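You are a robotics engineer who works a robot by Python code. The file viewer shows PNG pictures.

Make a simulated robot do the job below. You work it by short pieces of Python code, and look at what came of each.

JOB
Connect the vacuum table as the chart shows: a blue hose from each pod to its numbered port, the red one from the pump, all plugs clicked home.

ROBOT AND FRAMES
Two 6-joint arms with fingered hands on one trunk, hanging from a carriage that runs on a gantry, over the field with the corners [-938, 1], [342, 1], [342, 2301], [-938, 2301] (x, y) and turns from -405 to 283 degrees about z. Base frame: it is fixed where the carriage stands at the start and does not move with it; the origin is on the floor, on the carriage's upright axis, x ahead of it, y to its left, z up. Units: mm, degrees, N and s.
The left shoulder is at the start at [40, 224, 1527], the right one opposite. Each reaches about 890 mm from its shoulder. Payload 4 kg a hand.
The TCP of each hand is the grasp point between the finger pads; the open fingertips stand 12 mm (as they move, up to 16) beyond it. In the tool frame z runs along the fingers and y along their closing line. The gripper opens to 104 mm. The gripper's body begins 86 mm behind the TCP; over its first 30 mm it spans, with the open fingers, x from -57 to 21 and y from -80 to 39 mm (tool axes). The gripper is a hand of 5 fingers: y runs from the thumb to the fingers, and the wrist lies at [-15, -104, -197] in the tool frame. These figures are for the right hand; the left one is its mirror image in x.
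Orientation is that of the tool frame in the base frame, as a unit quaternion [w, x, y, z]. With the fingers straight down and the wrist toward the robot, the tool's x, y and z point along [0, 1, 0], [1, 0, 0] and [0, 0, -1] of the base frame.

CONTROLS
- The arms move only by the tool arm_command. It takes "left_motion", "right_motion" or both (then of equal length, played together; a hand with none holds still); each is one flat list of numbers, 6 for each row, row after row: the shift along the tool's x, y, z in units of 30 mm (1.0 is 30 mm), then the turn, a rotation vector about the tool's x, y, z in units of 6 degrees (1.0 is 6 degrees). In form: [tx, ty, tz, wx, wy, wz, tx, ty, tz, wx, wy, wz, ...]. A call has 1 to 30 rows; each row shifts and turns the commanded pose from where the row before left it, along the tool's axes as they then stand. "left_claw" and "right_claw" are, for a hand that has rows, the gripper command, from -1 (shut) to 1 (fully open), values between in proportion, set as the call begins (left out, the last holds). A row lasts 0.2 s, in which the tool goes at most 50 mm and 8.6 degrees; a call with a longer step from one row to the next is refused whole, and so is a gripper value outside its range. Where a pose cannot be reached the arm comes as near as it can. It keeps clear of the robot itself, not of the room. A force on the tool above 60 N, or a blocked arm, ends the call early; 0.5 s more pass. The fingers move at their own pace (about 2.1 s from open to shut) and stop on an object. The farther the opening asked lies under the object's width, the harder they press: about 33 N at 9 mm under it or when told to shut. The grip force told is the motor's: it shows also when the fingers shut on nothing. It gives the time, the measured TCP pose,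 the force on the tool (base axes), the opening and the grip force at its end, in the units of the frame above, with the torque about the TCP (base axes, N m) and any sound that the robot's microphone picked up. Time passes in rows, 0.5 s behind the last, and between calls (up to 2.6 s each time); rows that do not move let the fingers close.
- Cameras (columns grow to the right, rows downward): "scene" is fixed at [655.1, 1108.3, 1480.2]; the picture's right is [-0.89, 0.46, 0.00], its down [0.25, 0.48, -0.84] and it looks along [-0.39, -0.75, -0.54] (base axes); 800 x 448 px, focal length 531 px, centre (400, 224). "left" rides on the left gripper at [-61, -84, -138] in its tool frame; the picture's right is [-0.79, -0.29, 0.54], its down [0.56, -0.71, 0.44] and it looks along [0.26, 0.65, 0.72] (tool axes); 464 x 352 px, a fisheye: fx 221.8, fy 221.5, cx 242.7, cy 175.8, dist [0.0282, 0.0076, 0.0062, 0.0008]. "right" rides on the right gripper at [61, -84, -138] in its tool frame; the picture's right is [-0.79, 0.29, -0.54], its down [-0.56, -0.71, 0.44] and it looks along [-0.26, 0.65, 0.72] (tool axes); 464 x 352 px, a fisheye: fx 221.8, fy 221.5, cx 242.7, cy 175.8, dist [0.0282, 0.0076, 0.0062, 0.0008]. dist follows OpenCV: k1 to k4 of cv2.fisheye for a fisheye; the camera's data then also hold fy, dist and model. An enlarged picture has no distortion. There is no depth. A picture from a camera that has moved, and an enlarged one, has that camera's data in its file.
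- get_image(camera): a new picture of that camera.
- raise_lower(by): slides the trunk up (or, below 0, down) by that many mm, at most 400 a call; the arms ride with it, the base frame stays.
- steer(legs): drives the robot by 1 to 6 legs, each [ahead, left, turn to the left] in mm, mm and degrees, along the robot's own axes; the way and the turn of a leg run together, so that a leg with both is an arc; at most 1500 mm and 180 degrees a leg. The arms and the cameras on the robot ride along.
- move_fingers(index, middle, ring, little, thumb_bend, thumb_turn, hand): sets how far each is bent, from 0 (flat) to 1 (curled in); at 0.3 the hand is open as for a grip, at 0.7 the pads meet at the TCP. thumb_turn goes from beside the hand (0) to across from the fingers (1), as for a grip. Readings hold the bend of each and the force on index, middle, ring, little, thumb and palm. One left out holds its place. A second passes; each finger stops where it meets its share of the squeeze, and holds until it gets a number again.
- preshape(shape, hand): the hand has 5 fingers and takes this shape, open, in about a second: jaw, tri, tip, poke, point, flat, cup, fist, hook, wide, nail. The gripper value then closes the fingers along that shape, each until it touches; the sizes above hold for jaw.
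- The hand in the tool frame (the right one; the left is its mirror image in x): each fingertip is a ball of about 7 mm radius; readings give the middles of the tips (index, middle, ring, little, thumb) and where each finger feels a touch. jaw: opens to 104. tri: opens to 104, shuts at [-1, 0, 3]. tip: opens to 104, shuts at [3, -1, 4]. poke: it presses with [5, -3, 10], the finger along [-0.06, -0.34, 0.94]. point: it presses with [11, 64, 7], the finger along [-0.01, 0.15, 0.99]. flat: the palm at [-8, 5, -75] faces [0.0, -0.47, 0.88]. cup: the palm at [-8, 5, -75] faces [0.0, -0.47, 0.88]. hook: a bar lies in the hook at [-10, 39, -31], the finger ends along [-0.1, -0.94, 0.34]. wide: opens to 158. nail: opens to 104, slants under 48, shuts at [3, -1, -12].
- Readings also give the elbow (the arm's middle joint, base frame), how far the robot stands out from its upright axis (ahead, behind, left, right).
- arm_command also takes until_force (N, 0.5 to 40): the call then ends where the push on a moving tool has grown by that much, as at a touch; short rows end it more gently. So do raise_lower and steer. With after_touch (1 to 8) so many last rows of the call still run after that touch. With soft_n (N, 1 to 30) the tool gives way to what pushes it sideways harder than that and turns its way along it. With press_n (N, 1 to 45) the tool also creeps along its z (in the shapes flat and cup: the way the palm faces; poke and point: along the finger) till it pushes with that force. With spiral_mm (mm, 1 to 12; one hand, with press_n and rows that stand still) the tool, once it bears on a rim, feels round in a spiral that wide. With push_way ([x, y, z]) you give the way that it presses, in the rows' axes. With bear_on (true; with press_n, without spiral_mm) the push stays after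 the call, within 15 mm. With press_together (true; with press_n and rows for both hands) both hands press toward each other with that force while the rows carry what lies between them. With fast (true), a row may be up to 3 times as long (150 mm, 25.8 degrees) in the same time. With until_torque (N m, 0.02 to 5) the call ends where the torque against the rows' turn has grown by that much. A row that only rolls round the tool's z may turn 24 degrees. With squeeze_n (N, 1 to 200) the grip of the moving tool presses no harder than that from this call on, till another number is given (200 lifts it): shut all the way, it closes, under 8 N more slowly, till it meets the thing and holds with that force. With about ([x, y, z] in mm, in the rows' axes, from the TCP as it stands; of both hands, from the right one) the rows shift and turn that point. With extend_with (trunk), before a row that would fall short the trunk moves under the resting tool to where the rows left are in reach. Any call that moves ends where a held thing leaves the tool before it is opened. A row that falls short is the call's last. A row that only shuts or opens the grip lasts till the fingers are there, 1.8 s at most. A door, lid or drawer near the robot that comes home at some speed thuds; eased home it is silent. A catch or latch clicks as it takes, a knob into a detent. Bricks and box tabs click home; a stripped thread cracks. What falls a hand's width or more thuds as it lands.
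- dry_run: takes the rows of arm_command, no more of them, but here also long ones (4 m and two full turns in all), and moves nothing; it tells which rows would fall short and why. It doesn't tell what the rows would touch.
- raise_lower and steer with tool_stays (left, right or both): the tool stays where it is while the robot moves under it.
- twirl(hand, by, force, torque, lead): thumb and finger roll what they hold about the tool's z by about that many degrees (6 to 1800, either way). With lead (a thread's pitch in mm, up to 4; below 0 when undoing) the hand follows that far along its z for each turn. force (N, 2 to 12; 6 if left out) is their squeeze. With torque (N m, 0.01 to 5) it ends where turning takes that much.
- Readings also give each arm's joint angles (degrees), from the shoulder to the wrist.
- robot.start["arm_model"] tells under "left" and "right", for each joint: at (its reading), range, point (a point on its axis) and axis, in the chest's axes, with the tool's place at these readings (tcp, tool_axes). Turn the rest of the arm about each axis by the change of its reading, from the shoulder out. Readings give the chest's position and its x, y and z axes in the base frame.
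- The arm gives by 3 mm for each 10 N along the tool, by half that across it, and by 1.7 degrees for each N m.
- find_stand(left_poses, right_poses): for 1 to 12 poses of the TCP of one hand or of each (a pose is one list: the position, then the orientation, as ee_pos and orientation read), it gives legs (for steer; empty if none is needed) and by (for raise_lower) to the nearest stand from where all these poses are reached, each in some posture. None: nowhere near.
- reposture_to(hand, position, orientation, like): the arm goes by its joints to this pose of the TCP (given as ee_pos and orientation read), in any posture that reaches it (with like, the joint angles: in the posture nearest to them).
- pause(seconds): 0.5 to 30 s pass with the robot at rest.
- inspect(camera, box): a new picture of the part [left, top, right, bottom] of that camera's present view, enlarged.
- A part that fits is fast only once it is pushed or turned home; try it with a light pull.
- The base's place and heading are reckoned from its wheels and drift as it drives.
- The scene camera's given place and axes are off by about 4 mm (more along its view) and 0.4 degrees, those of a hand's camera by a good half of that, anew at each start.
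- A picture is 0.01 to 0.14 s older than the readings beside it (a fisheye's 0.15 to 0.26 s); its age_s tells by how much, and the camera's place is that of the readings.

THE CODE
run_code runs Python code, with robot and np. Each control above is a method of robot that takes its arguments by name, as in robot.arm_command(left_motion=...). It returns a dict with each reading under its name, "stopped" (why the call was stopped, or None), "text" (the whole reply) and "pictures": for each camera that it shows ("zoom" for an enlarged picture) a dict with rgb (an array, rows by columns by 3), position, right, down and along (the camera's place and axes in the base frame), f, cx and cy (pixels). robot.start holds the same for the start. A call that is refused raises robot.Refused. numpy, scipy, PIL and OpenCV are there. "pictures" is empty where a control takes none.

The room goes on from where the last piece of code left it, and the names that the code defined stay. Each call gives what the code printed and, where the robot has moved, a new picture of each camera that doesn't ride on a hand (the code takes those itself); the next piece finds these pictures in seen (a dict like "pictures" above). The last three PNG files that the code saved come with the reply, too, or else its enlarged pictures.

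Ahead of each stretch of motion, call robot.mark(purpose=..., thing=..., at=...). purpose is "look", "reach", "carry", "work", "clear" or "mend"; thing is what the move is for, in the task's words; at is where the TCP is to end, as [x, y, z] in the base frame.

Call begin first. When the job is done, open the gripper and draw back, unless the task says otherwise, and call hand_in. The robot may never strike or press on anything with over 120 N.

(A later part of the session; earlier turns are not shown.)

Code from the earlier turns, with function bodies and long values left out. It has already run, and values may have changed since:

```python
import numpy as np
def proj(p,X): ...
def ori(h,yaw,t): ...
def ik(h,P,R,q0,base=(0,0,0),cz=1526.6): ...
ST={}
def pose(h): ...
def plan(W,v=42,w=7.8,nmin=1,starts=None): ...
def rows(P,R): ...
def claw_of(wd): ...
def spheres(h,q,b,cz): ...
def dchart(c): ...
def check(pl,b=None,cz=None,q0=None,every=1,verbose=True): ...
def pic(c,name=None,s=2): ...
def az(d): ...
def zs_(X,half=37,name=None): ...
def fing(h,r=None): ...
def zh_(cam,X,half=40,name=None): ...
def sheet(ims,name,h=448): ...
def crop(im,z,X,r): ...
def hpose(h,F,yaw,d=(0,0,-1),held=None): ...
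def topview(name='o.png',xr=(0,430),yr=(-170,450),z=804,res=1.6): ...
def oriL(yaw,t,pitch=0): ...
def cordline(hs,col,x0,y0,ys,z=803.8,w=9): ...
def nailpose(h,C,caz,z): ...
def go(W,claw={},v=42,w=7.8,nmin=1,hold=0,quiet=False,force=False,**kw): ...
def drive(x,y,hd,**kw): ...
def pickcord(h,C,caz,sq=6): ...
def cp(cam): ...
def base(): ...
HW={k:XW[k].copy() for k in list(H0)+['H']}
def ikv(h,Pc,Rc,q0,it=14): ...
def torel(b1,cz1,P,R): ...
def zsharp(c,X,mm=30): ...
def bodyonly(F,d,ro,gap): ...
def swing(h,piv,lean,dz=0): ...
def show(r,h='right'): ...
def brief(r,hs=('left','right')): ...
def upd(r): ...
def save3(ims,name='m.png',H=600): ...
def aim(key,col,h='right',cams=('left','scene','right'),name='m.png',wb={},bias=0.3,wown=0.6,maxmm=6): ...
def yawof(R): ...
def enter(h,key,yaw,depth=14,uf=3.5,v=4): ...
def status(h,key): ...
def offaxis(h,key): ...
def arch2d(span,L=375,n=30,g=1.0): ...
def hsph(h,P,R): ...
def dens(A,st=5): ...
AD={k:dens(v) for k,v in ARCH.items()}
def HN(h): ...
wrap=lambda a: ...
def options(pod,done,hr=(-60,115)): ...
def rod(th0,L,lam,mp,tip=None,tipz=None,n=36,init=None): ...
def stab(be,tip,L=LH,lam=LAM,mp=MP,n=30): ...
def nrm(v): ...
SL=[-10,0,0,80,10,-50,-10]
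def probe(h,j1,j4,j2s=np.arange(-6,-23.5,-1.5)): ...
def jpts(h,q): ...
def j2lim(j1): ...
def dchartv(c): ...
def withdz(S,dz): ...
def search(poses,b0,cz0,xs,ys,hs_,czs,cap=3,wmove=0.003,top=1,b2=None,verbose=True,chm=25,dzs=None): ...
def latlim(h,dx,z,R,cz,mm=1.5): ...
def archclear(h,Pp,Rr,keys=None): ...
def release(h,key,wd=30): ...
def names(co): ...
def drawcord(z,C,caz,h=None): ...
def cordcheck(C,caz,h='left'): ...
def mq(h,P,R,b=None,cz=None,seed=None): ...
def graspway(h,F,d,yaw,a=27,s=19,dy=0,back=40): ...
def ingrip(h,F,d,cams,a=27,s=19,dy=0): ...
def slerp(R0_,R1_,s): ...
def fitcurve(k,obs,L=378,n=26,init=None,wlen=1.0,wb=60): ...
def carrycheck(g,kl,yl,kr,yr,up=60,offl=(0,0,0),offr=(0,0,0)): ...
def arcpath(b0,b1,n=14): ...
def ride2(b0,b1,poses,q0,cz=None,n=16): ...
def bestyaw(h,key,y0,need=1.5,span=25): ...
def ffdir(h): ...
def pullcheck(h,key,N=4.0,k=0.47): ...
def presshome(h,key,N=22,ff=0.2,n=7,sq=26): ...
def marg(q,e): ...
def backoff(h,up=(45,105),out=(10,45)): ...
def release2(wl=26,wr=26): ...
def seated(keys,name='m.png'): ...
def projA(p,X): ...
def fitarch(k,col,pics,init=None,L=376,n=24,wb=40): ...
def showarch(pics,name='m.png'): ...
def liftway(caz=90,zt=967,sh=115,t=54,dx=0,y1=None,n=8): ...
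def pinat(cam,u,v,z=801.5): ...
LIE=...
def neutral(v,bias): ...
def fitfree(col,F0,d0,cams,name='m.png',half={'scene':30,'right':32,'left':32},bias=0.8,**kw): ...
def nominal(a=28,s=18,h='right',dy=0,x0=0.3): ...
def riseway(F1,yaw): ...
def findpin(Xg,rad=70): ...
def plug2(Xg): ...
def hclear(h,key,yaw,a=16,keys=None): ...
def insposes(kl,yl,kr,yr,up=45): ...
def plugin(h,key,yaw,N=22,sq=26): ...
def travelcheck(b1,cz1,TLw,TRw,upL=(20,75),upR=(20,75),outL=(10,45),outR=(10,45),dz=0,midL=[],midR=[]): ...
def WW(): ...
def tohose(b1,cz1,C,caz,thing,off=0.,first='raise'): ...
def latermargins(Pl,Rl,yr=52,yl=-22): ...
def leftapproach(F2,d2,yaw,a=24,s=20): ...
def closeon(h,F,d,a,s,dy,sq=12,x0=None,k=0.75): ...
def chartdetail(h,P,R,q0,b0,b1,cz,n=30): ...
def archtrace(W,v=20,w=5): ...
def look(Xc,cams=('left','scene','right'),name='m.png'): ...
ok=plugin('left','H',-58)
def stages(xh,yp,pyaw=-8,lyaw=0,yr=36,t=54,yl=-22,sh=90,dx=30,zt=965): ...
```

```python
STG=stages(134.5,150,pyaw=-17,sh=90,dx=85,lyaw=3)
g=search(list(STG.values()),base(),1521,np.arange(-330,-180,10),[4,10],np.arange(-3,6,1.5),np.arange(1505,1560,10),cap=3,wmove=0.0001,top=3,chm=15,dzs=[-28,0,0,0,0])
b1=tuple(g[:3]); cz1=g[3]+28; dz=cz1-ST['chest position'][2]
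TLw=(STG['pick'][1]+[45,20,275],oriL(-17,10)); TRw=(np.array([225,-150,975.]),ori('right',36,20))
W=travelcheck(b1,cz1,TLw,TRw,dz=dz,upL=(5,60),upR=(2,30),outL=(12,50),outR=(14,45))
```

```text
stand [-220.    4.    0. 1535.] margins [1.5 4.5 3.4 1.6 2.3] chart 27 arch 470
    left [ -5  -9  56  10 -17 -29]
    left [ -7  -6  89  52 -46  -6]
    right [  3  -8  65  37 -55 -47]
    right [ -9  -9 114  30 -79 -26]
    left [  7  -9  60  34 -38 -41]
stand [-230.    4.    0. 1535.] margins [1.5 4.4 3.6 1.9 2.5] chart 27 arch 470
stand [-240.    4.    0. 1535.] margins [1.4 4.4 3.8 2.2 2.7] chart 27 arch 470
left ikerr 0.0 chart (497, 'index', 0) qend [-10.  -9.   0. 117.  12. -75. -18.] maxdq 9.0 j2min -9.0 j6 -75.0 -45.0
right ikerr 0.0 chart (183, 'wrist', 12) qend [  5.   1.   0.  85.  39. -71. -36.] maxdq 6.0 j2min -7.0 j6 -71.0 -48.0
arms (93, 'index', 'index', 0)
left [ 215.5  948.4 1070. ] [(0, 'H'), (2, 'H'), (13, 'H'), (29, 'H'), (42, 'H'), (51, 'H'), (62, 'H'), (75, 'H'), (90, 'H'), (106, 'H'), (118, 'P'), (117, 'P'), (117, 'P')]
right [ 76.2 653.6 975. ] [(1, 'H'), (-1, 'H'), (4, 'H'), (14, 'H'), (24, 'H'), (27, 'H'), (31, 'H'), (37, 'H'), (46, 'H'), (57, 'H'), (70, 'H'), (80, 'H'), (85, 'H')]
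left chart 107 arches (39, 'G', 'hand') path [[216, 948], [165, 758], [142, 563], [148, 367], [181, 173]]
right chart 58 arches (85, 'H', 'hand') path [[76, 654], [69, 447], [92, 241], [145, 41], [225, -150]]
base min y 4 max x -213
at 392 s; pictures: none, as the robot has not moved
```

```python
b1=(-240,5,0); cz1=1563.
def leave(b1,cz1,TLw,TRw,thing,wl=26,wr=26,upL=(5,60),upR=(2,30),outL=(12,50),outR=(14,45),midL=lambda:[],midR=lambda:[],raisefirst=True):
    TL=torel(b1,cz1,*TLw); robot.mark(purpose='clear',thing=thing,at=[float(x) for x in TL[0]])
    r=release2(wl,wr); assert r['left_gripper_width']>16 and r['right_gripper_width']>16
    dz=float(cz1-ST['chest position'][2])
    if raisefirst and dz>8: r=upd(robot.raise_lower(by=dz,until_force=8)); brief(r)
    cz=ST['chest position'][2] if (raisefirst and dz>8) else cz1
    TL=torel(b1,cz,*TLw); TR=torel(b1,cz,*TRw)
    W={'left':backoff('left',upL,outL)+midL()+[TL],'right':backoff('right',upR,outR)+midR()+[TR]}; archtrace(W,28,6)
    return go(W,claw={'right':claw_of(38)},v=28,w=6)
r=leave(b1,cz1,TLw,(np.array([245,-150,975.]),ori('right',36,20)),'blue hose in pod H and port 6')
pics=[cp(c) for c in('scene','left','right')]
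for k in 'HGD': X=fitarch(k,'blue',pics)
showarch(pics,'a.png')
ims=[]
for k in ('H','p6'):
    for c in ('left','right'):
        z=zh_(c,HW[k]+[0,0,10],16); ims.append(z['rgb'])
sheet(ims,'m.png')
```

```text
left pos [281.9, 817.0, 863.2] F [-0.1, -0.1, -0.1] M [0.02, 0.02, 0.01] w 27.8 g 0.0
right pos [176.7, 705.9, 861.6] F [0.3, -0.3, -0.1] M [0.03, 0.02, 0.0] w 28.5 g 0.2
left pos [283.2, 816.0, 907.4] F [1.3, 0.3, -0.2] M [-0.04, -0.03, 0.01] w 27.8 g 0.1
right pos [175.9, 704.6, 904.7] F [0.1, -0.9, -1.0] M [0.01, -0.02, 0.04] w 28.5 g 0.0
left ikerr 0.0 chart (497, 'index', 0) qend [ -7.  -8.   0. 114.  12. -75. -17.] maxdq 10.0 j2min -8.0 j6 -75.0 -45.0
right ikerr 0.0 chart (186, 'wrist', 11) qend [ 12.   1.   0.  76.  39. -70. -37.] maxdq 4.0 j2min -7.0 j6 -70.0 -48.0
arms (94, 'index', 'index', 0)
left [(-2, 'H'), (3, 'H'), (16, 'H'), (32, 'H'), (44, 'H'), (53, 'H'), (65, 'H'), (79, 'H'), (95, 'H'), (113, 'H'), (124, 'P'), (123, 'P')]
right [(1, 'H'), (0, 'H'), (3, 'H'), (12, 'H'), (22, 'H'), (31, 'H'), (39, 'H'), (47, 'H'), (55, 'H'), (64, 'H'), (71, 'H'), (75, 'H')]
11 rows, t 399.9
left pos [232.7, 938.1, 1069.6] F [0.0, 0.0, -0.7] M [-0.03, 0.0, 0.0] w 27.8 g 0.1
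right pos [108.1, 631.5, 974.2] F [0.2, -1.4, -0.3] M [-0.03, -0.03, 0.02] w 38.8 g 0.1
H cost 19 top [ 224.  767. 1024.] mid [ 224.  767. 1024.]
G cost 15 top [ 214.  755. 1018.] mid [ 214.  755. 1018.]
D cost 38 top [ 118.  782. 1026.] mid [ 118.  782. 1026.]
at 400 s; pictures: scene, a.png, m.png
```

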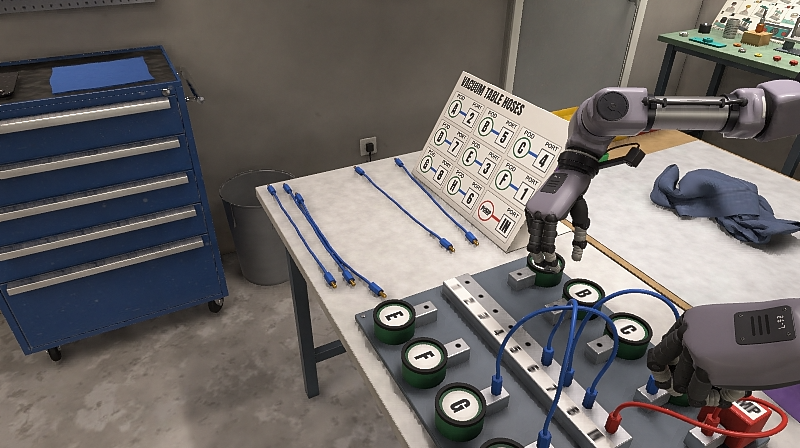

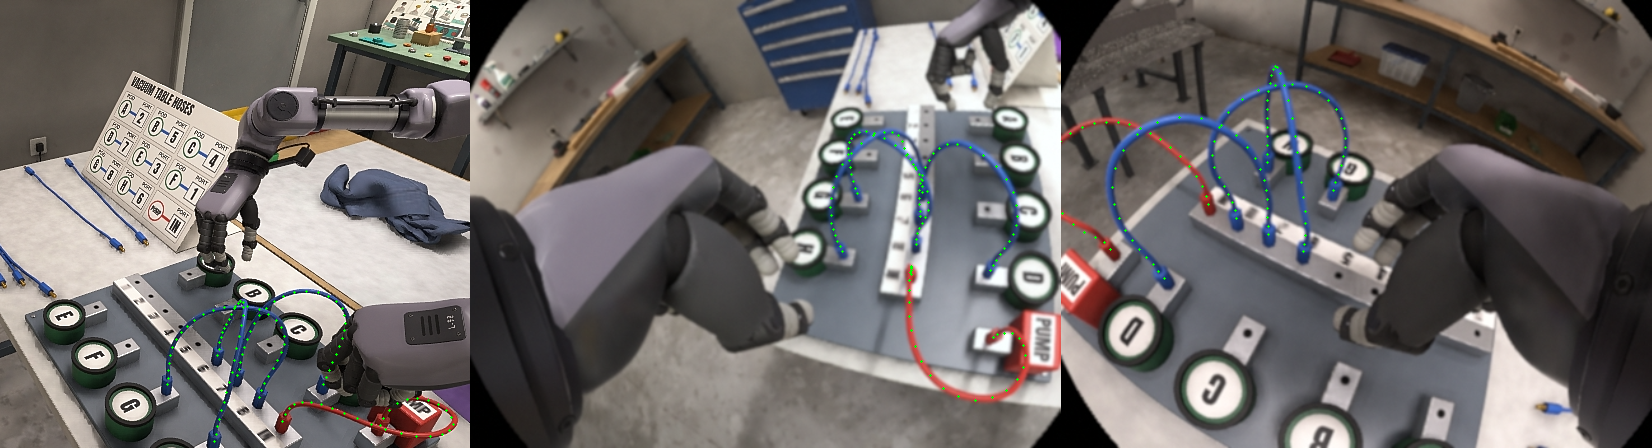

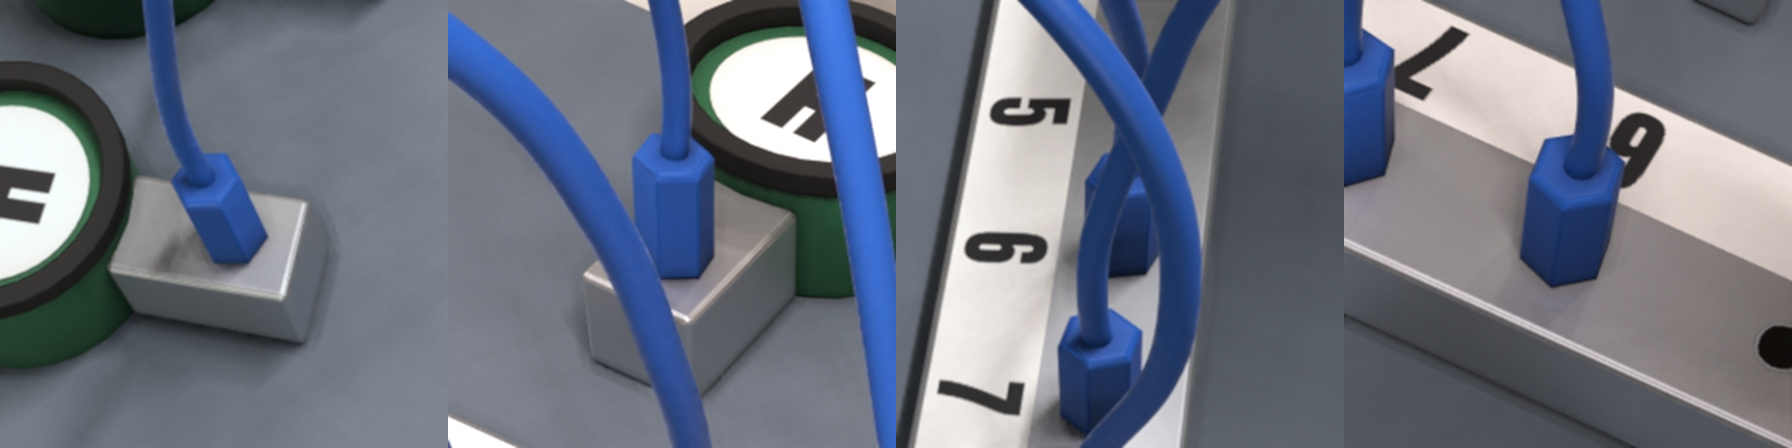

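```python
hs=topview('o.png')
for x0 in (134,47): 
    c1=cordline(hs,'blue',x0,150,np.arange(150,290,30)); c2=cordline(hs,'blue',x0,150,np.arange(150,-80,-30)); print(c2[::-1,0],c1[1:,0])
q={h:np.array(ST[h+'_joint angles']) for h in('left','right')}
ride2(base(),b1,{h:pose(h) for h in q},q,n=40)
```

```text
[144.3 145.1 144.8 142.  140.1 137.4 136.3 134.5] [132.7 129.4 125.9 120.4]
[29.2 33.9 38.1 39.2 40.8 42.2 45.  47.7] [50.1 51.5 52.2 51. ]
left chart 107 arches (37, 'H', 'hand') path [[233, 938], [208, 865], [187, 790], [171, 714], [159, 637], [152, 560], [149, 482], [151, 405], [157, 327], [167, 251], [182, 174]]
right chart 65 arches (96, 'H', 'hand') path [[108, 632], [101, 551], [99, 471], [101, 390], [108, 310], [120, 231], [136, 152], [156, 74], [181, -3], [211, -78], [244, -151]]
base min y 5 max x -214
at 400 s; pictures: o.png
```

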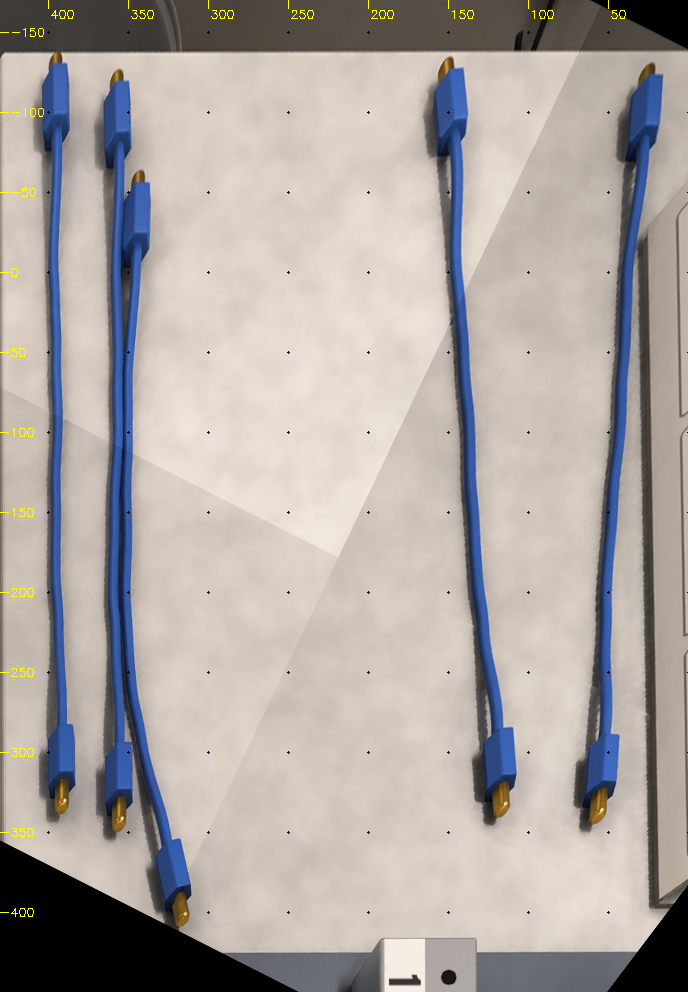

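```python
import inspect as _insp
names=['tohose','cordcheck','pickcord','liftway','latermargins','go','pinat','fitfree','graspway','ingrip','closeon','riseway','plug2','leftapproach','hclear','insposes','carrycheck','ride2','drive','measure','bestyaw','hpose','archtrace','aim','plugin','travelcheck','leave','fitarch','showarch','seated','fitin','topview','cordline','stages','search','mq','marg','nominal','plan','check','enter','presshome','pullcheck','release2','backoff','ori','oriL','claw_of','cp','zs_','zh_','save3','sheet','pic','archclear','swing','status','look']
print(base(),pose('left'),pose('right'))
print(LIE)
```

```text
cordcheck (C, caz, h='left')
pickcord (h, C, caz, sq=6)
liftway (caz=90, zt=967, sh=115, t=54, dx=0, y1=None, n=8)
latermargins (Pl, Rl, yr=52, yl=-22)
go (W, claw={}, v=42, w=7.8, nmin=1, hold=0, quiet=False, force=False, **kw)
pinat (cam, u, v, z=801.5)
fitfree (col, F0, d0, cams, name='m.png', half={'scene': 30, 'right': 32, 'left': 32}, bias=0.8, **kw)
graspway (h, F, d, yaw, a=27, s=19, dy=0, back=40)
ingrip (h, F, d, cams, a=27, s=19, dy=0)
closeon (h, F, d, a, s, dy, sq=12, x0=None, k=0.75)
riseway (F1, yaw)
plug2 (Xg)
leftapproach (F2, d2, yaw, a=24, s=20)
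hclear (h, key, yaw, a=16, keys=None)
insposes (kl, yl, kr, yr, up=45)
carrycheck (g, kl, yl, kr, yr, up=60, offl=(0, 0, 0), offr=(0, 0, 0))
ride2 (b0, b1, poses, q0, cz=None, n=16)
drive (x, y, hd, **kw)
measure (h, col, Ft=None, dt=None, cams=('scene',), name='m.png', own=True, **kw)
bestyaw (h, key, y0, need=1.5, span=25)
hpose (h, F, yaw, d=(0, 0, -1), held=None)
archtrace (W, v=20, w=5)
aim (key, col, h='right', cams=('left', 'scene', 'right'), name='m.png', wb={}, bias=0.3, wown=0.6, maxmm=6)
plugin (h, key, yaw, N=22, sq=26)
travelcheck (b1, cz1, TLw, TRw, upL=(20, 75), upR=(20, 75), outL=(10, 45), outR=(10, 45), dz=0, midL=[], midR=[])
leave (b1, cz1, TLw, TRw, thing, wl=26, wr=26, upL=(5, 60), upR=(2, 30), outL=(12, 50), outR=(14, 45), midL=<function <lambda> at 0x7f00c56ab600>, midR=<function <lambda> at 0x7f00c56ab2e0>, raisefirst=True)
fitarch (k, col, pics, init=None, L=376, n=24, wb=40)
showarch (pics, name='m.png')
seated (keys, name='m.png')
fitin (key, col, gap0=4, cams=('left', 'scene', 'right'), shift={}, name='m.png', bias=0.3, wb={}, rolls=(0, 20, 40), free=())
topview (name='o.png', xr=(0, 430), yr=(-170, 450), z=804, res=1.6)
cordline (hs, col, x0, y0, ys, z=803.8, w=9)
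stages (xh, yp, pyaw=-8, lyaw=0, yr=36, t=54, yl=-22, sh=90, dx=30, zt=965)
search (poses, b0, cz0, xs, ys, hs_, czs, cap=3, wmove=0.003, top=1, b2=None, verbose=True, chm=25, dzs=None)
mq (h, P, R, b=None, cz=None, seed=None)
marg (q, e)
nominal (a=28, s=18, h='right', dy=0, x0=0.3)
plan (W, v=42, w=7.8, nmin=1, starts=None)
check (pl, b=None, cz=None, q0=None, every=1, verbose=True)
enter (h, key, yaw, depth=14, uf=3.5, v=4)
presshome (h, key, N=22, ff=0.2, n=7, sq=26)
pullcheck (h, key, N=4.0, k=0.47)
release2 (wl=26, wr=26)
backoff (h, up=(45, 105), out=(10, 45))
ori (h, yaw, t)
oriL (yaw, t, pitch=0)
claw_of (wd)
cp (cam)
zs_ (X, half=37, name=None)
zh_ (cam, X, half=40, name=None)
save3 (ims, name='m.png', H=600)
sheet (ims, name, h=448)
pic (c, name=None, s=2)
archclear (h, Pp, Rr, keys=None)
swing (h, piv, lean, dz=0)
status (h, key)
look (Xc, cams=('left', 'scene', 'right'), name='m.png')
(-213.6, 1025.7, -32.96862443621201) (array([ 232.7,  938.1, 1069.6]), array([[ 0.8,  0.6, -0.1],
       [ 0.6, -0.8, -0.1],
       [-0.2, -0. , -1. ]])) (array([108.1, 631.5, 974.2]), array([[-0. ,  1. , -0. ],
       [ 0.9,  0. ,  0.3],
       [ 0.3,  0. , -0.9]]))
{1: [(395, -125), (395, -80), (396, 100), (392, 285), (392, 335)], 2: [(357, -120), (357, -72), (359, 100), (356, 295), (356, 345)], 3: [(344, -55), (345, -5), (351, 100), (351, 220), (345, 280), (328, 356), (318, 405)], 7: [(150, -128), (145, -80), (145, 0), (140, 50), (137, 100), (131, 200), (119, 286), (117, 338)], 8: [(23, -126), (28, -78), (37, -30), (42, 50), (47, 150), (53, 290), (56, 340)]}
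at 400 s; pictures: none, as the robot has not moved
```

```python
topview('o.png'); pic('scene','s.png',2)
```

```text
at 400 s; pictures: o.png, s.png
```

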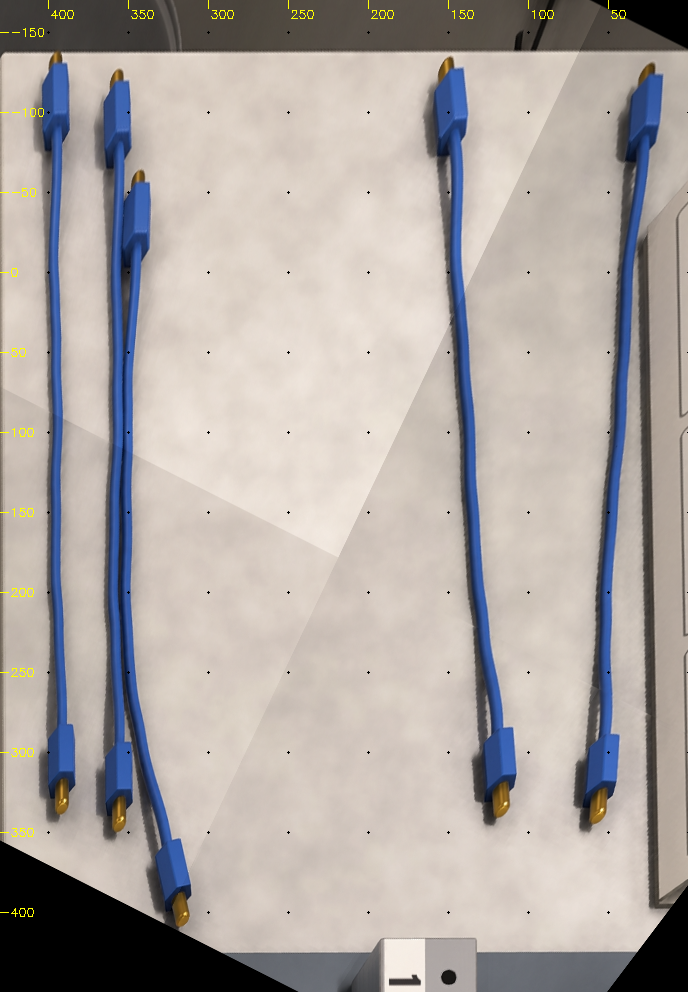

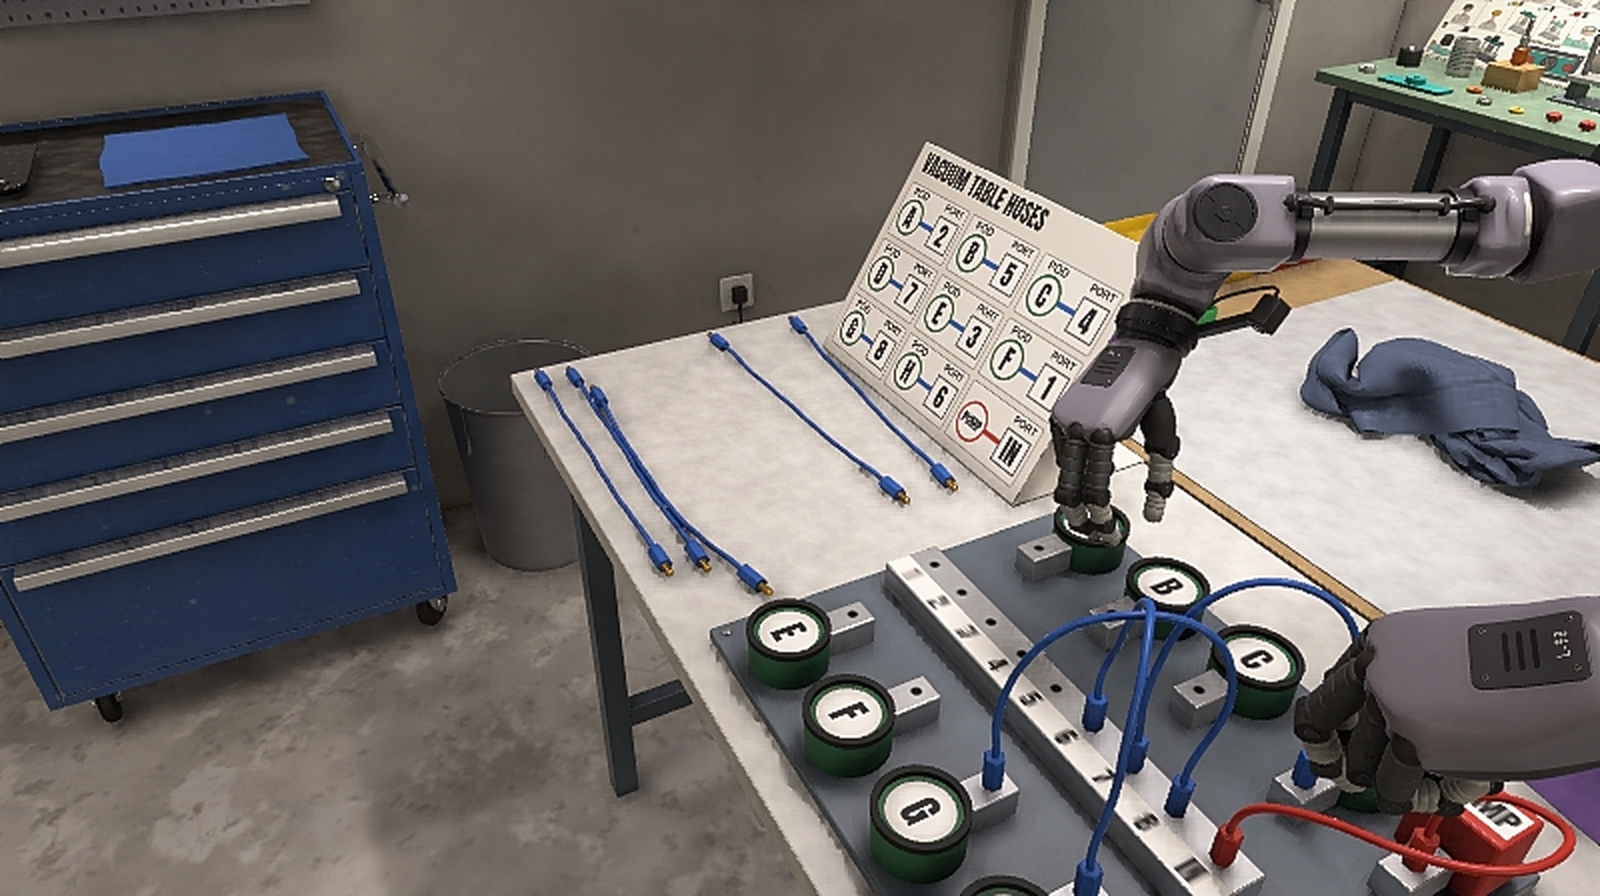

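```python
def tohose(b1,cz1,C,caz,thing,off=0.,wd=16):
    Ph,Rh=nailpose('left',C+[off,0,0],caz,826)
    robot.mark(purpose='reach',thing=thing,at=[float(x) for x in Ph-[0,0,31]])
    dz=float(cz1-ST['chest position'][2])
    if dz>8: r=upd(robot.raise_lower(by=dz))
    r=drive(*b1)
    r=upd(robot.preshape(shape='nail',hand='left'))
    if dz<-8: r=upd(robot.raise_lower(by=dz))
    W={'left':[(Ph+[0,2,28],Rh),(Ph,Rh)]}; check(plan(W))
    r=go(W,claw={'left':claw_of(wd)},v=20,w=5,hold=2); fing('left',r)
C=np.array([134.5,150,803.3])
b1=(-240,5,0)
q0={h:ST[h+'_joint angles'] for h in('left','right')}
ride2(base(),b1,{h:pose(h) for h in('left','right')},q0)
tohose(b1,1563,C,73,'blue hose for pod B and port 5',wd=19)
cordcheck(C,93)
```

```text
left chart 107 arches (37, 'H', 'hand') path [[233, 938], [179, 752], [152, 560], [153, 366], [182, 174]]
right chart 65 arches (96, 'H', 'hand') path [[108, 632], [99, 431], [120, 231], [168, 35], [244, -151]]
base min y 5 max x -214
left pos [178.8, 178.3, 1069.1] F [0.1, -0.1, 0.4] M [-0.04, 0.0, 0.01] w 27.8 g 0.0
right pos [239.0, -145.7, 974.9] F [0.8, 0.1, 0.6] M [-0.02, -0.01, 0.02] w 38.8 g 0.1
t 405.3 base [-244.9, 9.0, -0.2] [-244.0, 9.5, 1562.9]
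left ikerr 0.0 chart (31, 'elbow', 8) qend [ -5. -11.   0.  64.   5. -24. -25.] maxdq 10.0 j2min -12.0 j6 -75.0 -24.0
Traceback (most recent call last):
  File "code221", line 15, in <module>
    tohose(b1,1563,C,73,'blue hose for pod B and port 5',wd=19)
    ~~~~~~^^^^^^^^^^^^^^^^^^^^^^^^^^^^^^^^^^^^^^^^^^^^^^^^^^^^^
  File "code221", line 10, in tohose
    r=go(W,claw={'left':claw_of(wd)},v=20,w=5,hold=2); fing('left',r)
  File "code45", line 8, in go
    if 'fall short' in t: raise RuntimeError('not moved: '+' '.join(l for l in t.split('\n') if 'fingertips' not in l))
                          ^^^^^^^^^^^^^^^^^^^^^^^^^^^^^^^^^^^^^^^^^^^^^^^^^^^^^^^^^^^^^^^^^^^^^^^^^^^^^^^^^^^^^^^^^^^^^
RuntimeError: not moved: left hand would fall short: row 6, 7, 8, 9, 10, 11, 12 (row 6: the arm would meet the robot's body; short by 19.0 mm and 1.0 degrees; another posture of the arm reaches the last pose; with extend_with the robot looks for a place from which the rows are in reach)
at 406 s; pictures: scene
```

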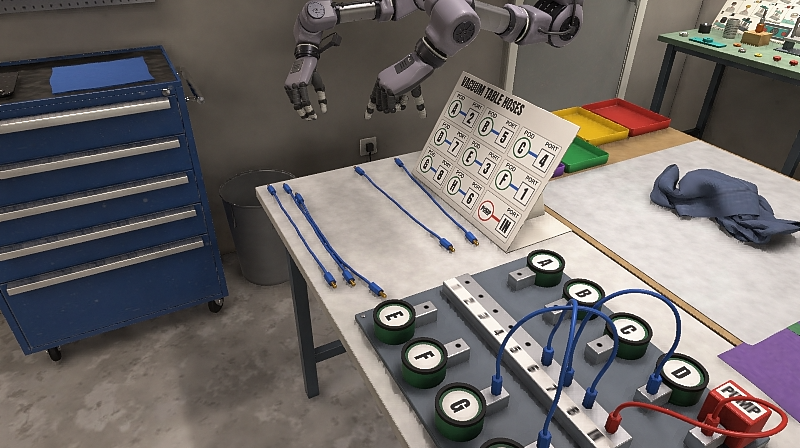

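```python
print(base(),ST['chest position'],ST['left_joint angles'])
for yp in (150,158,165):
  for caz in (60,66,73,80,90,100):
    out=[]
    for z in (900,826,795):
        P,R=nailpose('left',[134,yp,0],caz,z); q,e,_=ik('left',P,R,ST['left_joint angles'],base(),ST['chest position'][2])
        sp=spheres('left',q,base(),ST['chest position'][2])
        out.append((round(q[0]),round(q[1],1),mq('left',P,R),round(min(dchart(c)-r for c,r,t in sp))))
    print(yp,caz,out)
```

```text
(-243.9, 9.3, -0.18334586862300745) [-243.9, 9.3, 1562.9] [-6.8, -8.2, 0.0, 113.9, 12.0, -74.8, -16.8]
150 60 [(-10, np.float64(-10.4), 0.5, 56), (-4, np.float64(-7.9), 3.0, 35), (1, np.float64(-6.9), 4.1, 35)]
150 66 [(-11, np.float64(-11.8), -1.0, 57), (-4, np.float64(-9.2), 1.7, 33), (0, np.float64(-8.1), 2.8, 31)]
150 73 [(-12, np.float64(-13.6), -2.7, 58), (-5, np.float64(-10.6), 0.3, 31), (0, np.float64(-9.6), 1.3, 27)]
150 80 [(-13, np.float64(-15.3), -4.4, 59), (-6, np.float64(-11.9), -1.0, 29), (-1, np.float64(-10.6), -0.7, 21)]
150 90 [(-13, np.float64(-17.2), -6.3, 54), (-6, np.float64(-12.4), -1.5, 15), (-1, np.float64(-5.5), -6.6, -4)]
150 100 [(-13, np.float64(-18.4), -7.6, 45), (-6, np.float64(-11.8), -0.9, 5), (-1, np.float64(-7.4), -6.4, -6)]
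158 60 [(-10, np.float64(-9.2), 1.7, 55), (-4, np.float64(-7.0), 3.9, 35), (1, np.float64(-6.0), 4.2, 34)]
158 66 [(-11, np.float64(-10.7), 0.2, 56), (-5, np.float64(-8.3), 2.7, 33), (0, np.float64(-7.3), 3.0, 30)]
158 73 [(-12, np.float64(-12.5), -1.6, 57), (-5, np.float64(-9.8), 1.1, 31), (-1, np.float64(-8.8), 1.5, 26)]
158 80 [(-13, np.float64(-14.2), -3.3, 58), (-6, np.float64(-11.1), -0.2, 29), (-1, np.float64(-10.0), -0.3, 21)]
158 90 [(-13, np.float64(-16.2), -5.3, 54), (-6, np.float64(-11.8), -0.9, 15), (-1, np.float64(-4.9), -6.2, -5)]
158 100 [(-13, np.float64(-17.6), -6.7, 45), (-6, np.float64(-11.3), -0.4, 5), (-1, np.float64(-6.8), -6.1, -6)]
165 60 [(-10, np.float64(-8.2), 2.7, 55), (-4, np.float64(-6.2), 4.8, 34), (1, np.float64(-5.3), 4.4, 34)]
165 66 [(-11, np.float64(-9.7), 1.2, 55), (-5, np.float64(-7.4), 3.5, 32), (0, np.float64(-6.5), 3.1, 30)]
165 73 [(-12, np.float64(-11.5), -0.6, 56), (-5, np.float64(-9.0), 1.9, 30), (-1, np.float64(-8.1), 1.6, 26)]
165 80 [(-13, np.float64(-13.2), -2.4, 57), (-6, np.float64(-10.3), 0.6, 28), (-1, np.float64(-9.3), -0.1, 21)]
165 90 [(-13, np.float64(-15.3), -4.4, 54), (-6, np.float64(-11.2), -0.3, 16), (-1, np.float64(-4.4), -5.8, -5)]
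165 100 [(-13, np.float64(-16.7), -5.9, 45), (-6, np.float64(-10.8), 0.1, 5), (-1, np.float64(-6.2), -5.8, -6)]
at 406 s; pictures: none, as the robot has not moved
```

```python
C=np.array([134.3,153,803.3]); caz=72
Ph,Rh=nailpose('left',C,caz,826)
W={'left':[(np.array([168,172,940.]),ori('left',-28,0)),(Ph+[7,5,36],ori('left',-24,0)),(Ph,Rh)]}
check(plan(W,v=26,w=5))
r=go(W,claw={'left':claw_of(19)},v=26,w=5,hold=2); fing('left',r)
cordcheck(C,93)
```

```text
left ikerr 0.0 chart (31, 'elbow', 12) qend [ -5. -10.   0.  64.   7. -24. -27.] maxdq 6.0 j2min -10.0 j6 -75.0 -24.0
14 rows, t 409.2
left pos [136.0, 155.0, 827.2] F [0.2, 0.0, 1.1] M [-0.04, -0.02, 0.02] w 18.7 g 0.1
left bend [0.72, 0.93, 0.95, 0.96, 0.5, 1.0] ff [0.0, 0.1, 0.0, 0.0, 0.1, 0.1] tips [-7.6, 15.7, -12.3] [-0.4, -18.8, -13.1] touch None
cord by hand camera [130.5 130.8 131.  131.5 131.8] width [6.4 6.4 6.8 6.7 6.6] at pinch x 130.1 az 94 | tips middle [133.3 151.7 839.9]
at 409 s; pictures: scene, m.png
```

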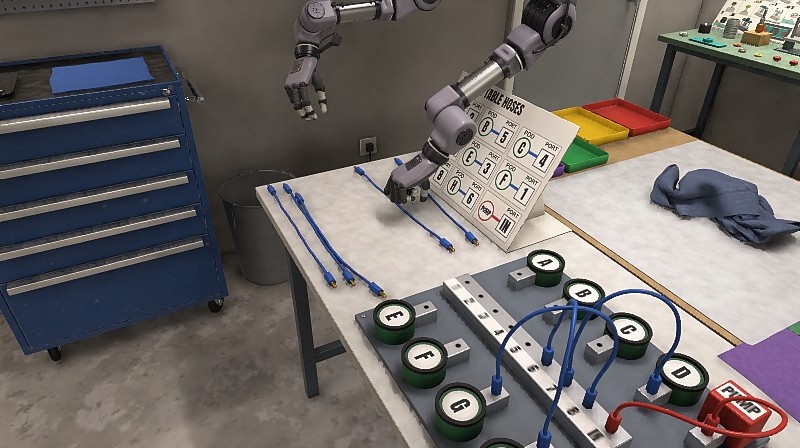

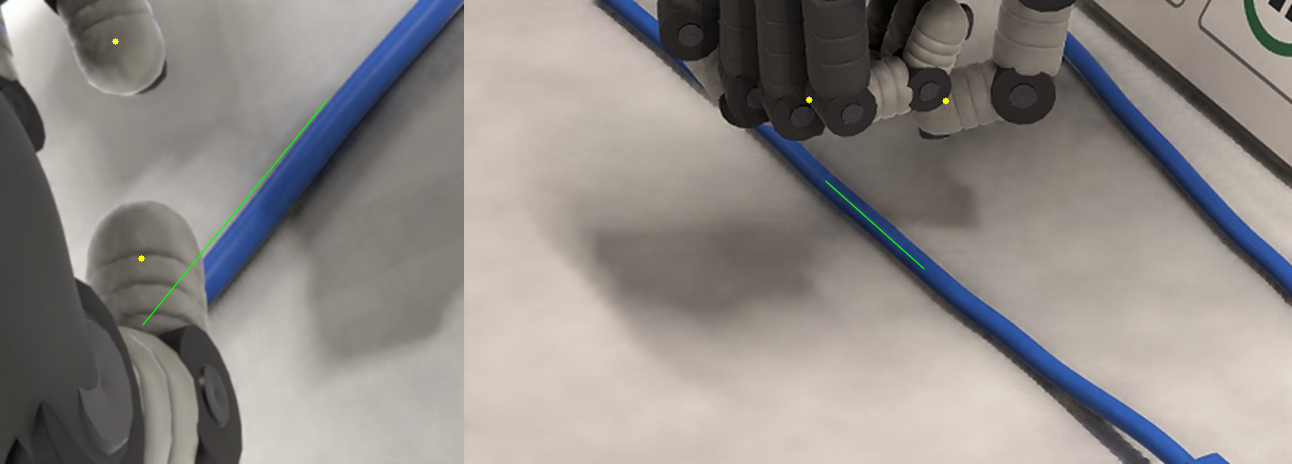

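```python
C=np.array([130.6,153.5,803.3]); caz=72
P,R=nailpose('left',C,caz,793); print(mq('left',P,R)); check(plan({'left':[(P,R)]}))
pickcord('left',C,caz); del LIE[7]
zl=zh_('left',C,44); zs=zs_(C+[0,0,10],40); save3([zl['rgb'],zs['rgb']],'m.png',464)
```

```text
1.5
left ikerr 0.0 chart (26, 'elbow', 1) qend [ -1.  -9.   0.  52.  11. -17. -31.] maxdq 12.0 j2min -10.0 j6 -25.0 -17.0
4 rows, t 411.6
STOPPED: stopped in row 4 (left hand): the force on the tool changed by as much as was asked; the commanded pose now lies on the row's line, as far along as the tool got
left pos [133.9, 156.5, 795.8] F [-0.5, 0.0, 3.2] M [0.01, 0.0, 0.0] w 18.7 g 0.0
left pos [135.3, 156.4, 795.1] F [-1.0, -0.8, 4.7] M [0.01, 0.0, 0.02] w 0.7 g 1.5
left bend [0.75, 0.93, 0.95, 0.96, 0.52, 1.0] ff [2.2, 0.0, 0.0, 0.0, 3.1, 0.0] tips [-6.4, 5.1, -10.7] [-0.1, -10.8, -12.0] touch [[-6.7, 4.2, -3.6], None, None, None, [-4.9, -6.4, -4.7]]
at 413 s; pictures: scene, m.png
```

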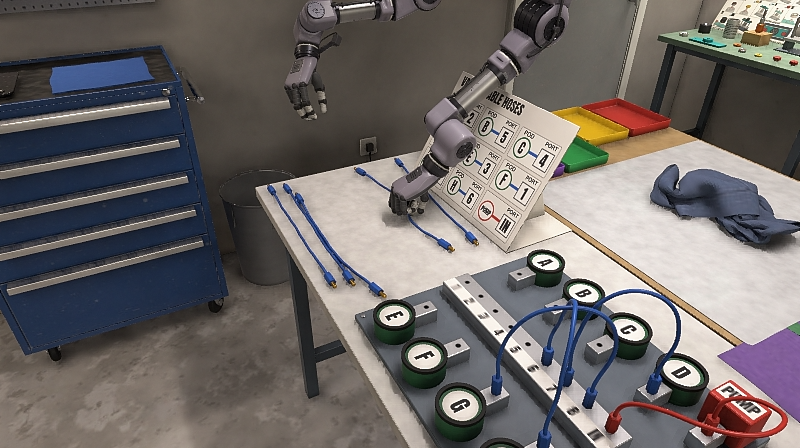

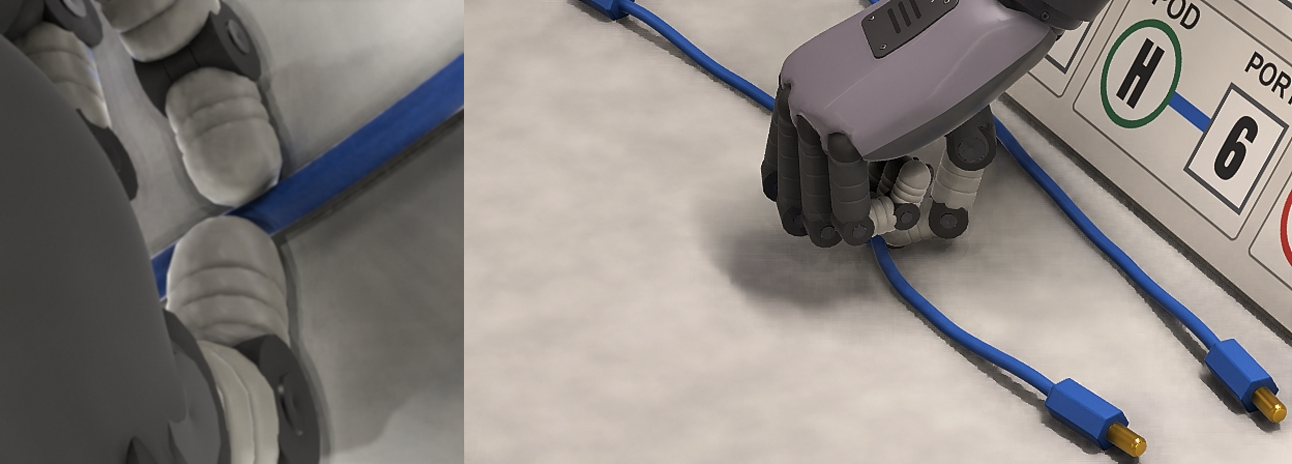

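```python
for dx,y1,sh in ((85,3,90),(95,3,90),(105,3,90),(95,0,85)):
    WL=liftway(90,zt=992,sh=sh,dx=dx,y1=y1)
    print('--',dx,y1,sh); check(plan({'left':WL},v=18,w=5))
    Pl,Rl=WL[-1]; cz=ST['chest position'][2]-28; Z=np.array([0,0,1.]); Cc=np.r_[Pl[:2],0]
    u=az(y1+62)
    print(Pl,'rg',[mq('right',*hpose('right',Cc-u*140+Z*815,y,-u*0.12-Z,held=nominal(26,19,'right',-5)),cz=cz) for y in(26,36,46)],
      'rh',mq('right',*hpose('right',Cc-az(y1+68)*160+Z*1016,30,-Z,held=nominal(22,20,'right',-5)),cz=cz),
      'lg',[mq('left',*hpose('left',Cc+u*28+Z*815,y,u*0.13-Z,held=nominal(24,20,'left',-4)),cz=cz,seed=SL) for y in(-30,-22,-14)])
    t=robot.dry_run(left_motion=rows(*plan({'left':WL},v=18,w=5)['left']))['text']; print('fall short' in t)
```

```text
-- 85 3 90
left ikerr 0.0 chart (27, 'elbow', 0) qend [ -3.  -5.   0.  85.  53. -46.  -6.] maxdq 5.0 j2min -10.0 j6 -47.0 -17.0
[220.3  66.4 992. ] rg [2.0, 3.6, 4.9] rh 1.8 lg [4.8, 3.0, 1.4]
False
-- 95 3 90
left ikerr 0.0 chart (27, 'elbow', 0) qend [ -1.  -5.   0.  83.  53. -46.  -6.] maxdq 5.0 j2min -10.0 j6 -47.0 -17.0
[230.3  66.4 992. ] rg [2.2, 3.8, 5.4] rh 2.1 lg [5.4, 3.5, 1.6]
False
-- 105 3 90
left ikerr 0.0 chart (27, 'elbow', 0) qend [  1.  -5.   0.  81.  53. -45.  -6.] maxdq 5.0 j2min -10.0 j6 -47.0 -17.0
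[240.3  66.4 992. ] rg [2.4, 4.0, 5.9] rh 2.4 lg [5.5, 4.1, 2.0]
False
-- 95 0 85
left ikerr 0.0 chart (27, 'elbow', 0) qend [  1.  -3.   0.  82.  56. -48.  -8.] maxdq 5.0 j2min -10.0 j6 -49.0 -17.0
[230.3  71.4 992. ] rg [1.3, 2.9, 4.4] rh 0.3 lg [6.0, 4.1, 2.2]
False
at 413 s; pictures: scene
```

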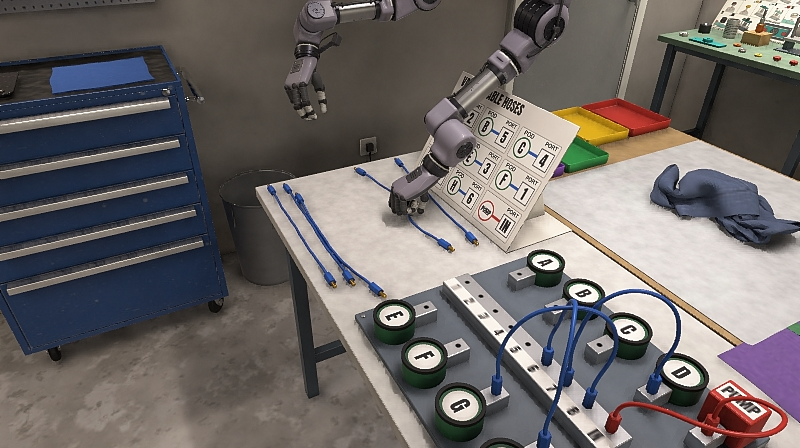

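```python
WL=liftway(90,zt=992,sh=90,dx=90,y1=3)
robot.mark(purpose='carry',thing='blue hose for pod B and port 5',at=[float(x) for x in WL[-1][0]-[0,0,28]])
r=go({'left':WL},v=18,w=5); fing('left',r)
r=upd(robot.raise_lower(by=-28)); brief(r); fing('left',r)
pic('right','r.png',2); z=zs_(np.array([200,20,880.]),150); save3([z['rgb']],'m.png',600)
```

```text
16 rows, t 416.6
left pos [224.5, 67.5, 990.9] F [0.3, 0.4, 0.1] M [0.0, -0.02, -0.04] w 0.0 g 5.8
left bend [0.76, 1.0, 1.0, 1.0, 0.53, 1.0] ff [0.0, 0.0, 0.0, 0.1, 0.1, 0.0] tips [-5.2, 3.8, -11.9] [0.0, -10.0, -13.4] touch None
left pos [222.4, 67.3, 962.5] F [0.4, 0.3, -0.3] M [0.01, 0.0, -0.01] w 0.0 g 5.9
right pos [240.3, -145.4, 946.9] F [0.2, -0.2, 0.6] M [0.03, -0.02, 0.02] w 38.8 g 0.0
left bend [0.76, 1.0, 1.0, 1.0, 0.53, 1.0] ff [0.0, 0.0, 0.0, 0.0, 0.1, 0.0] tips [-5.2, 3.8, -11.9] [0.0, -10.0, -13.4] touch None
at 419 s; pictures: scene, r.png, m.png
```

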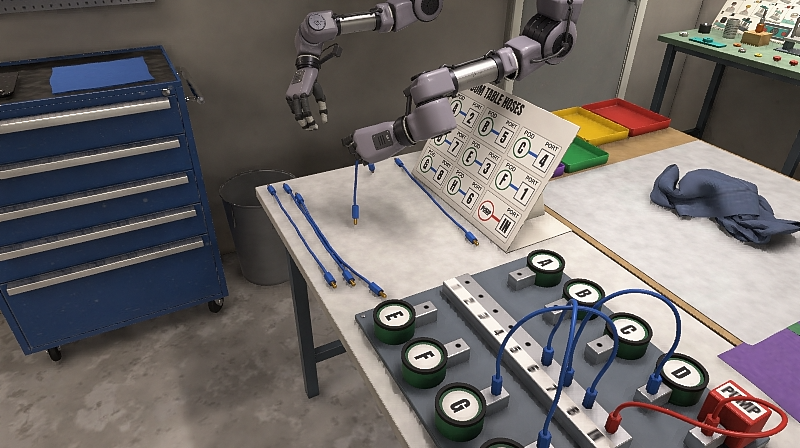

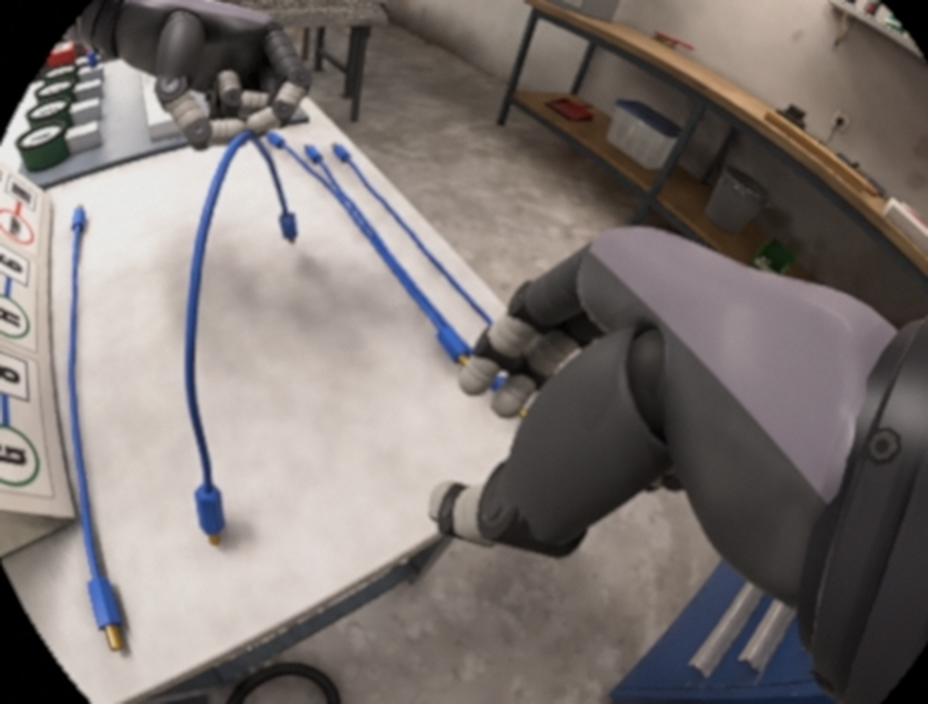

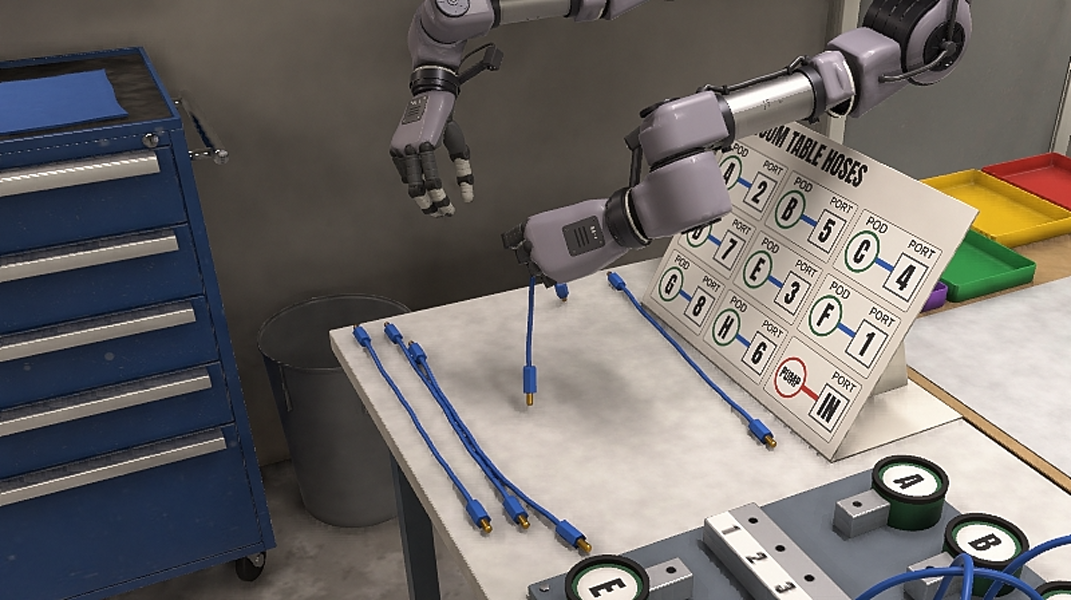

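```python
T0=pinat('right',215,542); print(T0)
Fr,dr_,ro=fitfree('blue',T0+[1,4,14],[-0.03,-0.1,-1],('left','right'),bias=0.8,wp=3,half={'left':20,'right':24})
for yaw in (20,28,36,44,52):
    G_=graspway('right',Fr,dr_,yaw,25,19,-5); print(yaw,[mq('right',*g) for g in G_])
    q,e,_=ik('right',*G_[-1],ST['right_joint angles'],base(),ST['chest position'][2]); print('  ',q.round(),round(min(dchart(c)-r for c,r,t in spheres('right',q,base(),ST['chest position'][2]))))
```

```text
[112.5 -82.7 801.5]
F [117.8 -77.9 815.5] d [-33. -41. -85.] tip [112.8 -84.2 802.5] roll 24 score 1032
20 [-4.5, -6.4, -8.1]
   [  1. -19.   0.  64. -13. -51.  -6.] 86
28 [-2.5, -4.4, -6.2]
   [  4. -17.   0.  62.  -5. -56. -15.] 103
36 [-0.7, -2.6, -4.4]
   [  9. -15.   0.  58.   2. -61. -23.] 124
44 [1.2, -0.6, -2.5]
   [ 14. -14.   0.  51.   7. -66. -31.] 136
52 [3.9, 2.1, 0.0]
   [ 21. -12.   0.  39.  12. -68. -39.] 140
at 420 s; pictures: m.png
```

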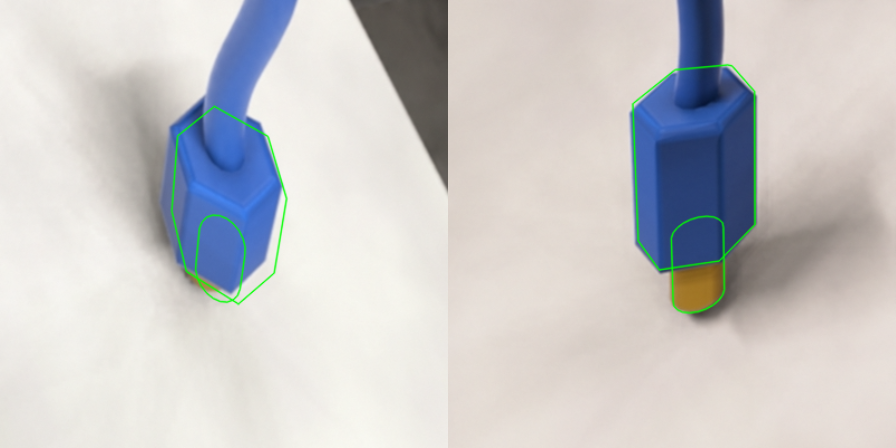

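```python
for a in (25,30):
  for dy in (-5,-14,-22):
    print(a,dy,[(yaw,mq('right',*graspway('right',Fr,dr_,yaw,a,19,dy)[-1])) for yaw in (28,36,44,50,56)])
pics=[cp(c) for c in('scene','left','right')]; pic('left','l.png',2)
```

```text
25 -5 [(28, -6.2), (36, -4.4), (44, -2.5), (50, -0.7), (56, 2.1)]
25 -14 [(28, -5.2), (36, -2.9), (44, -0.9), (50, 0.6), (56, 2.5)]
25 -22 [(28, -3.9), (36, -1.3), (44, 1.0), (50, 2.3), (56, 4.1)]
30 -5 [(28, -4.2), (36, -2.4), (44, -0.2), (50, 2.0), (56, -4.8)]
30 -14 [(28, -3.0), (36, -0.8), (44, 1.0), (50, 2.9), (56, 2.3)]
30 -22 [(28, -1.6), (36, 0.9), (44, 2.9), (50, 4.4), (56, 3.8)]
at 420 s; pictures: l.png
```

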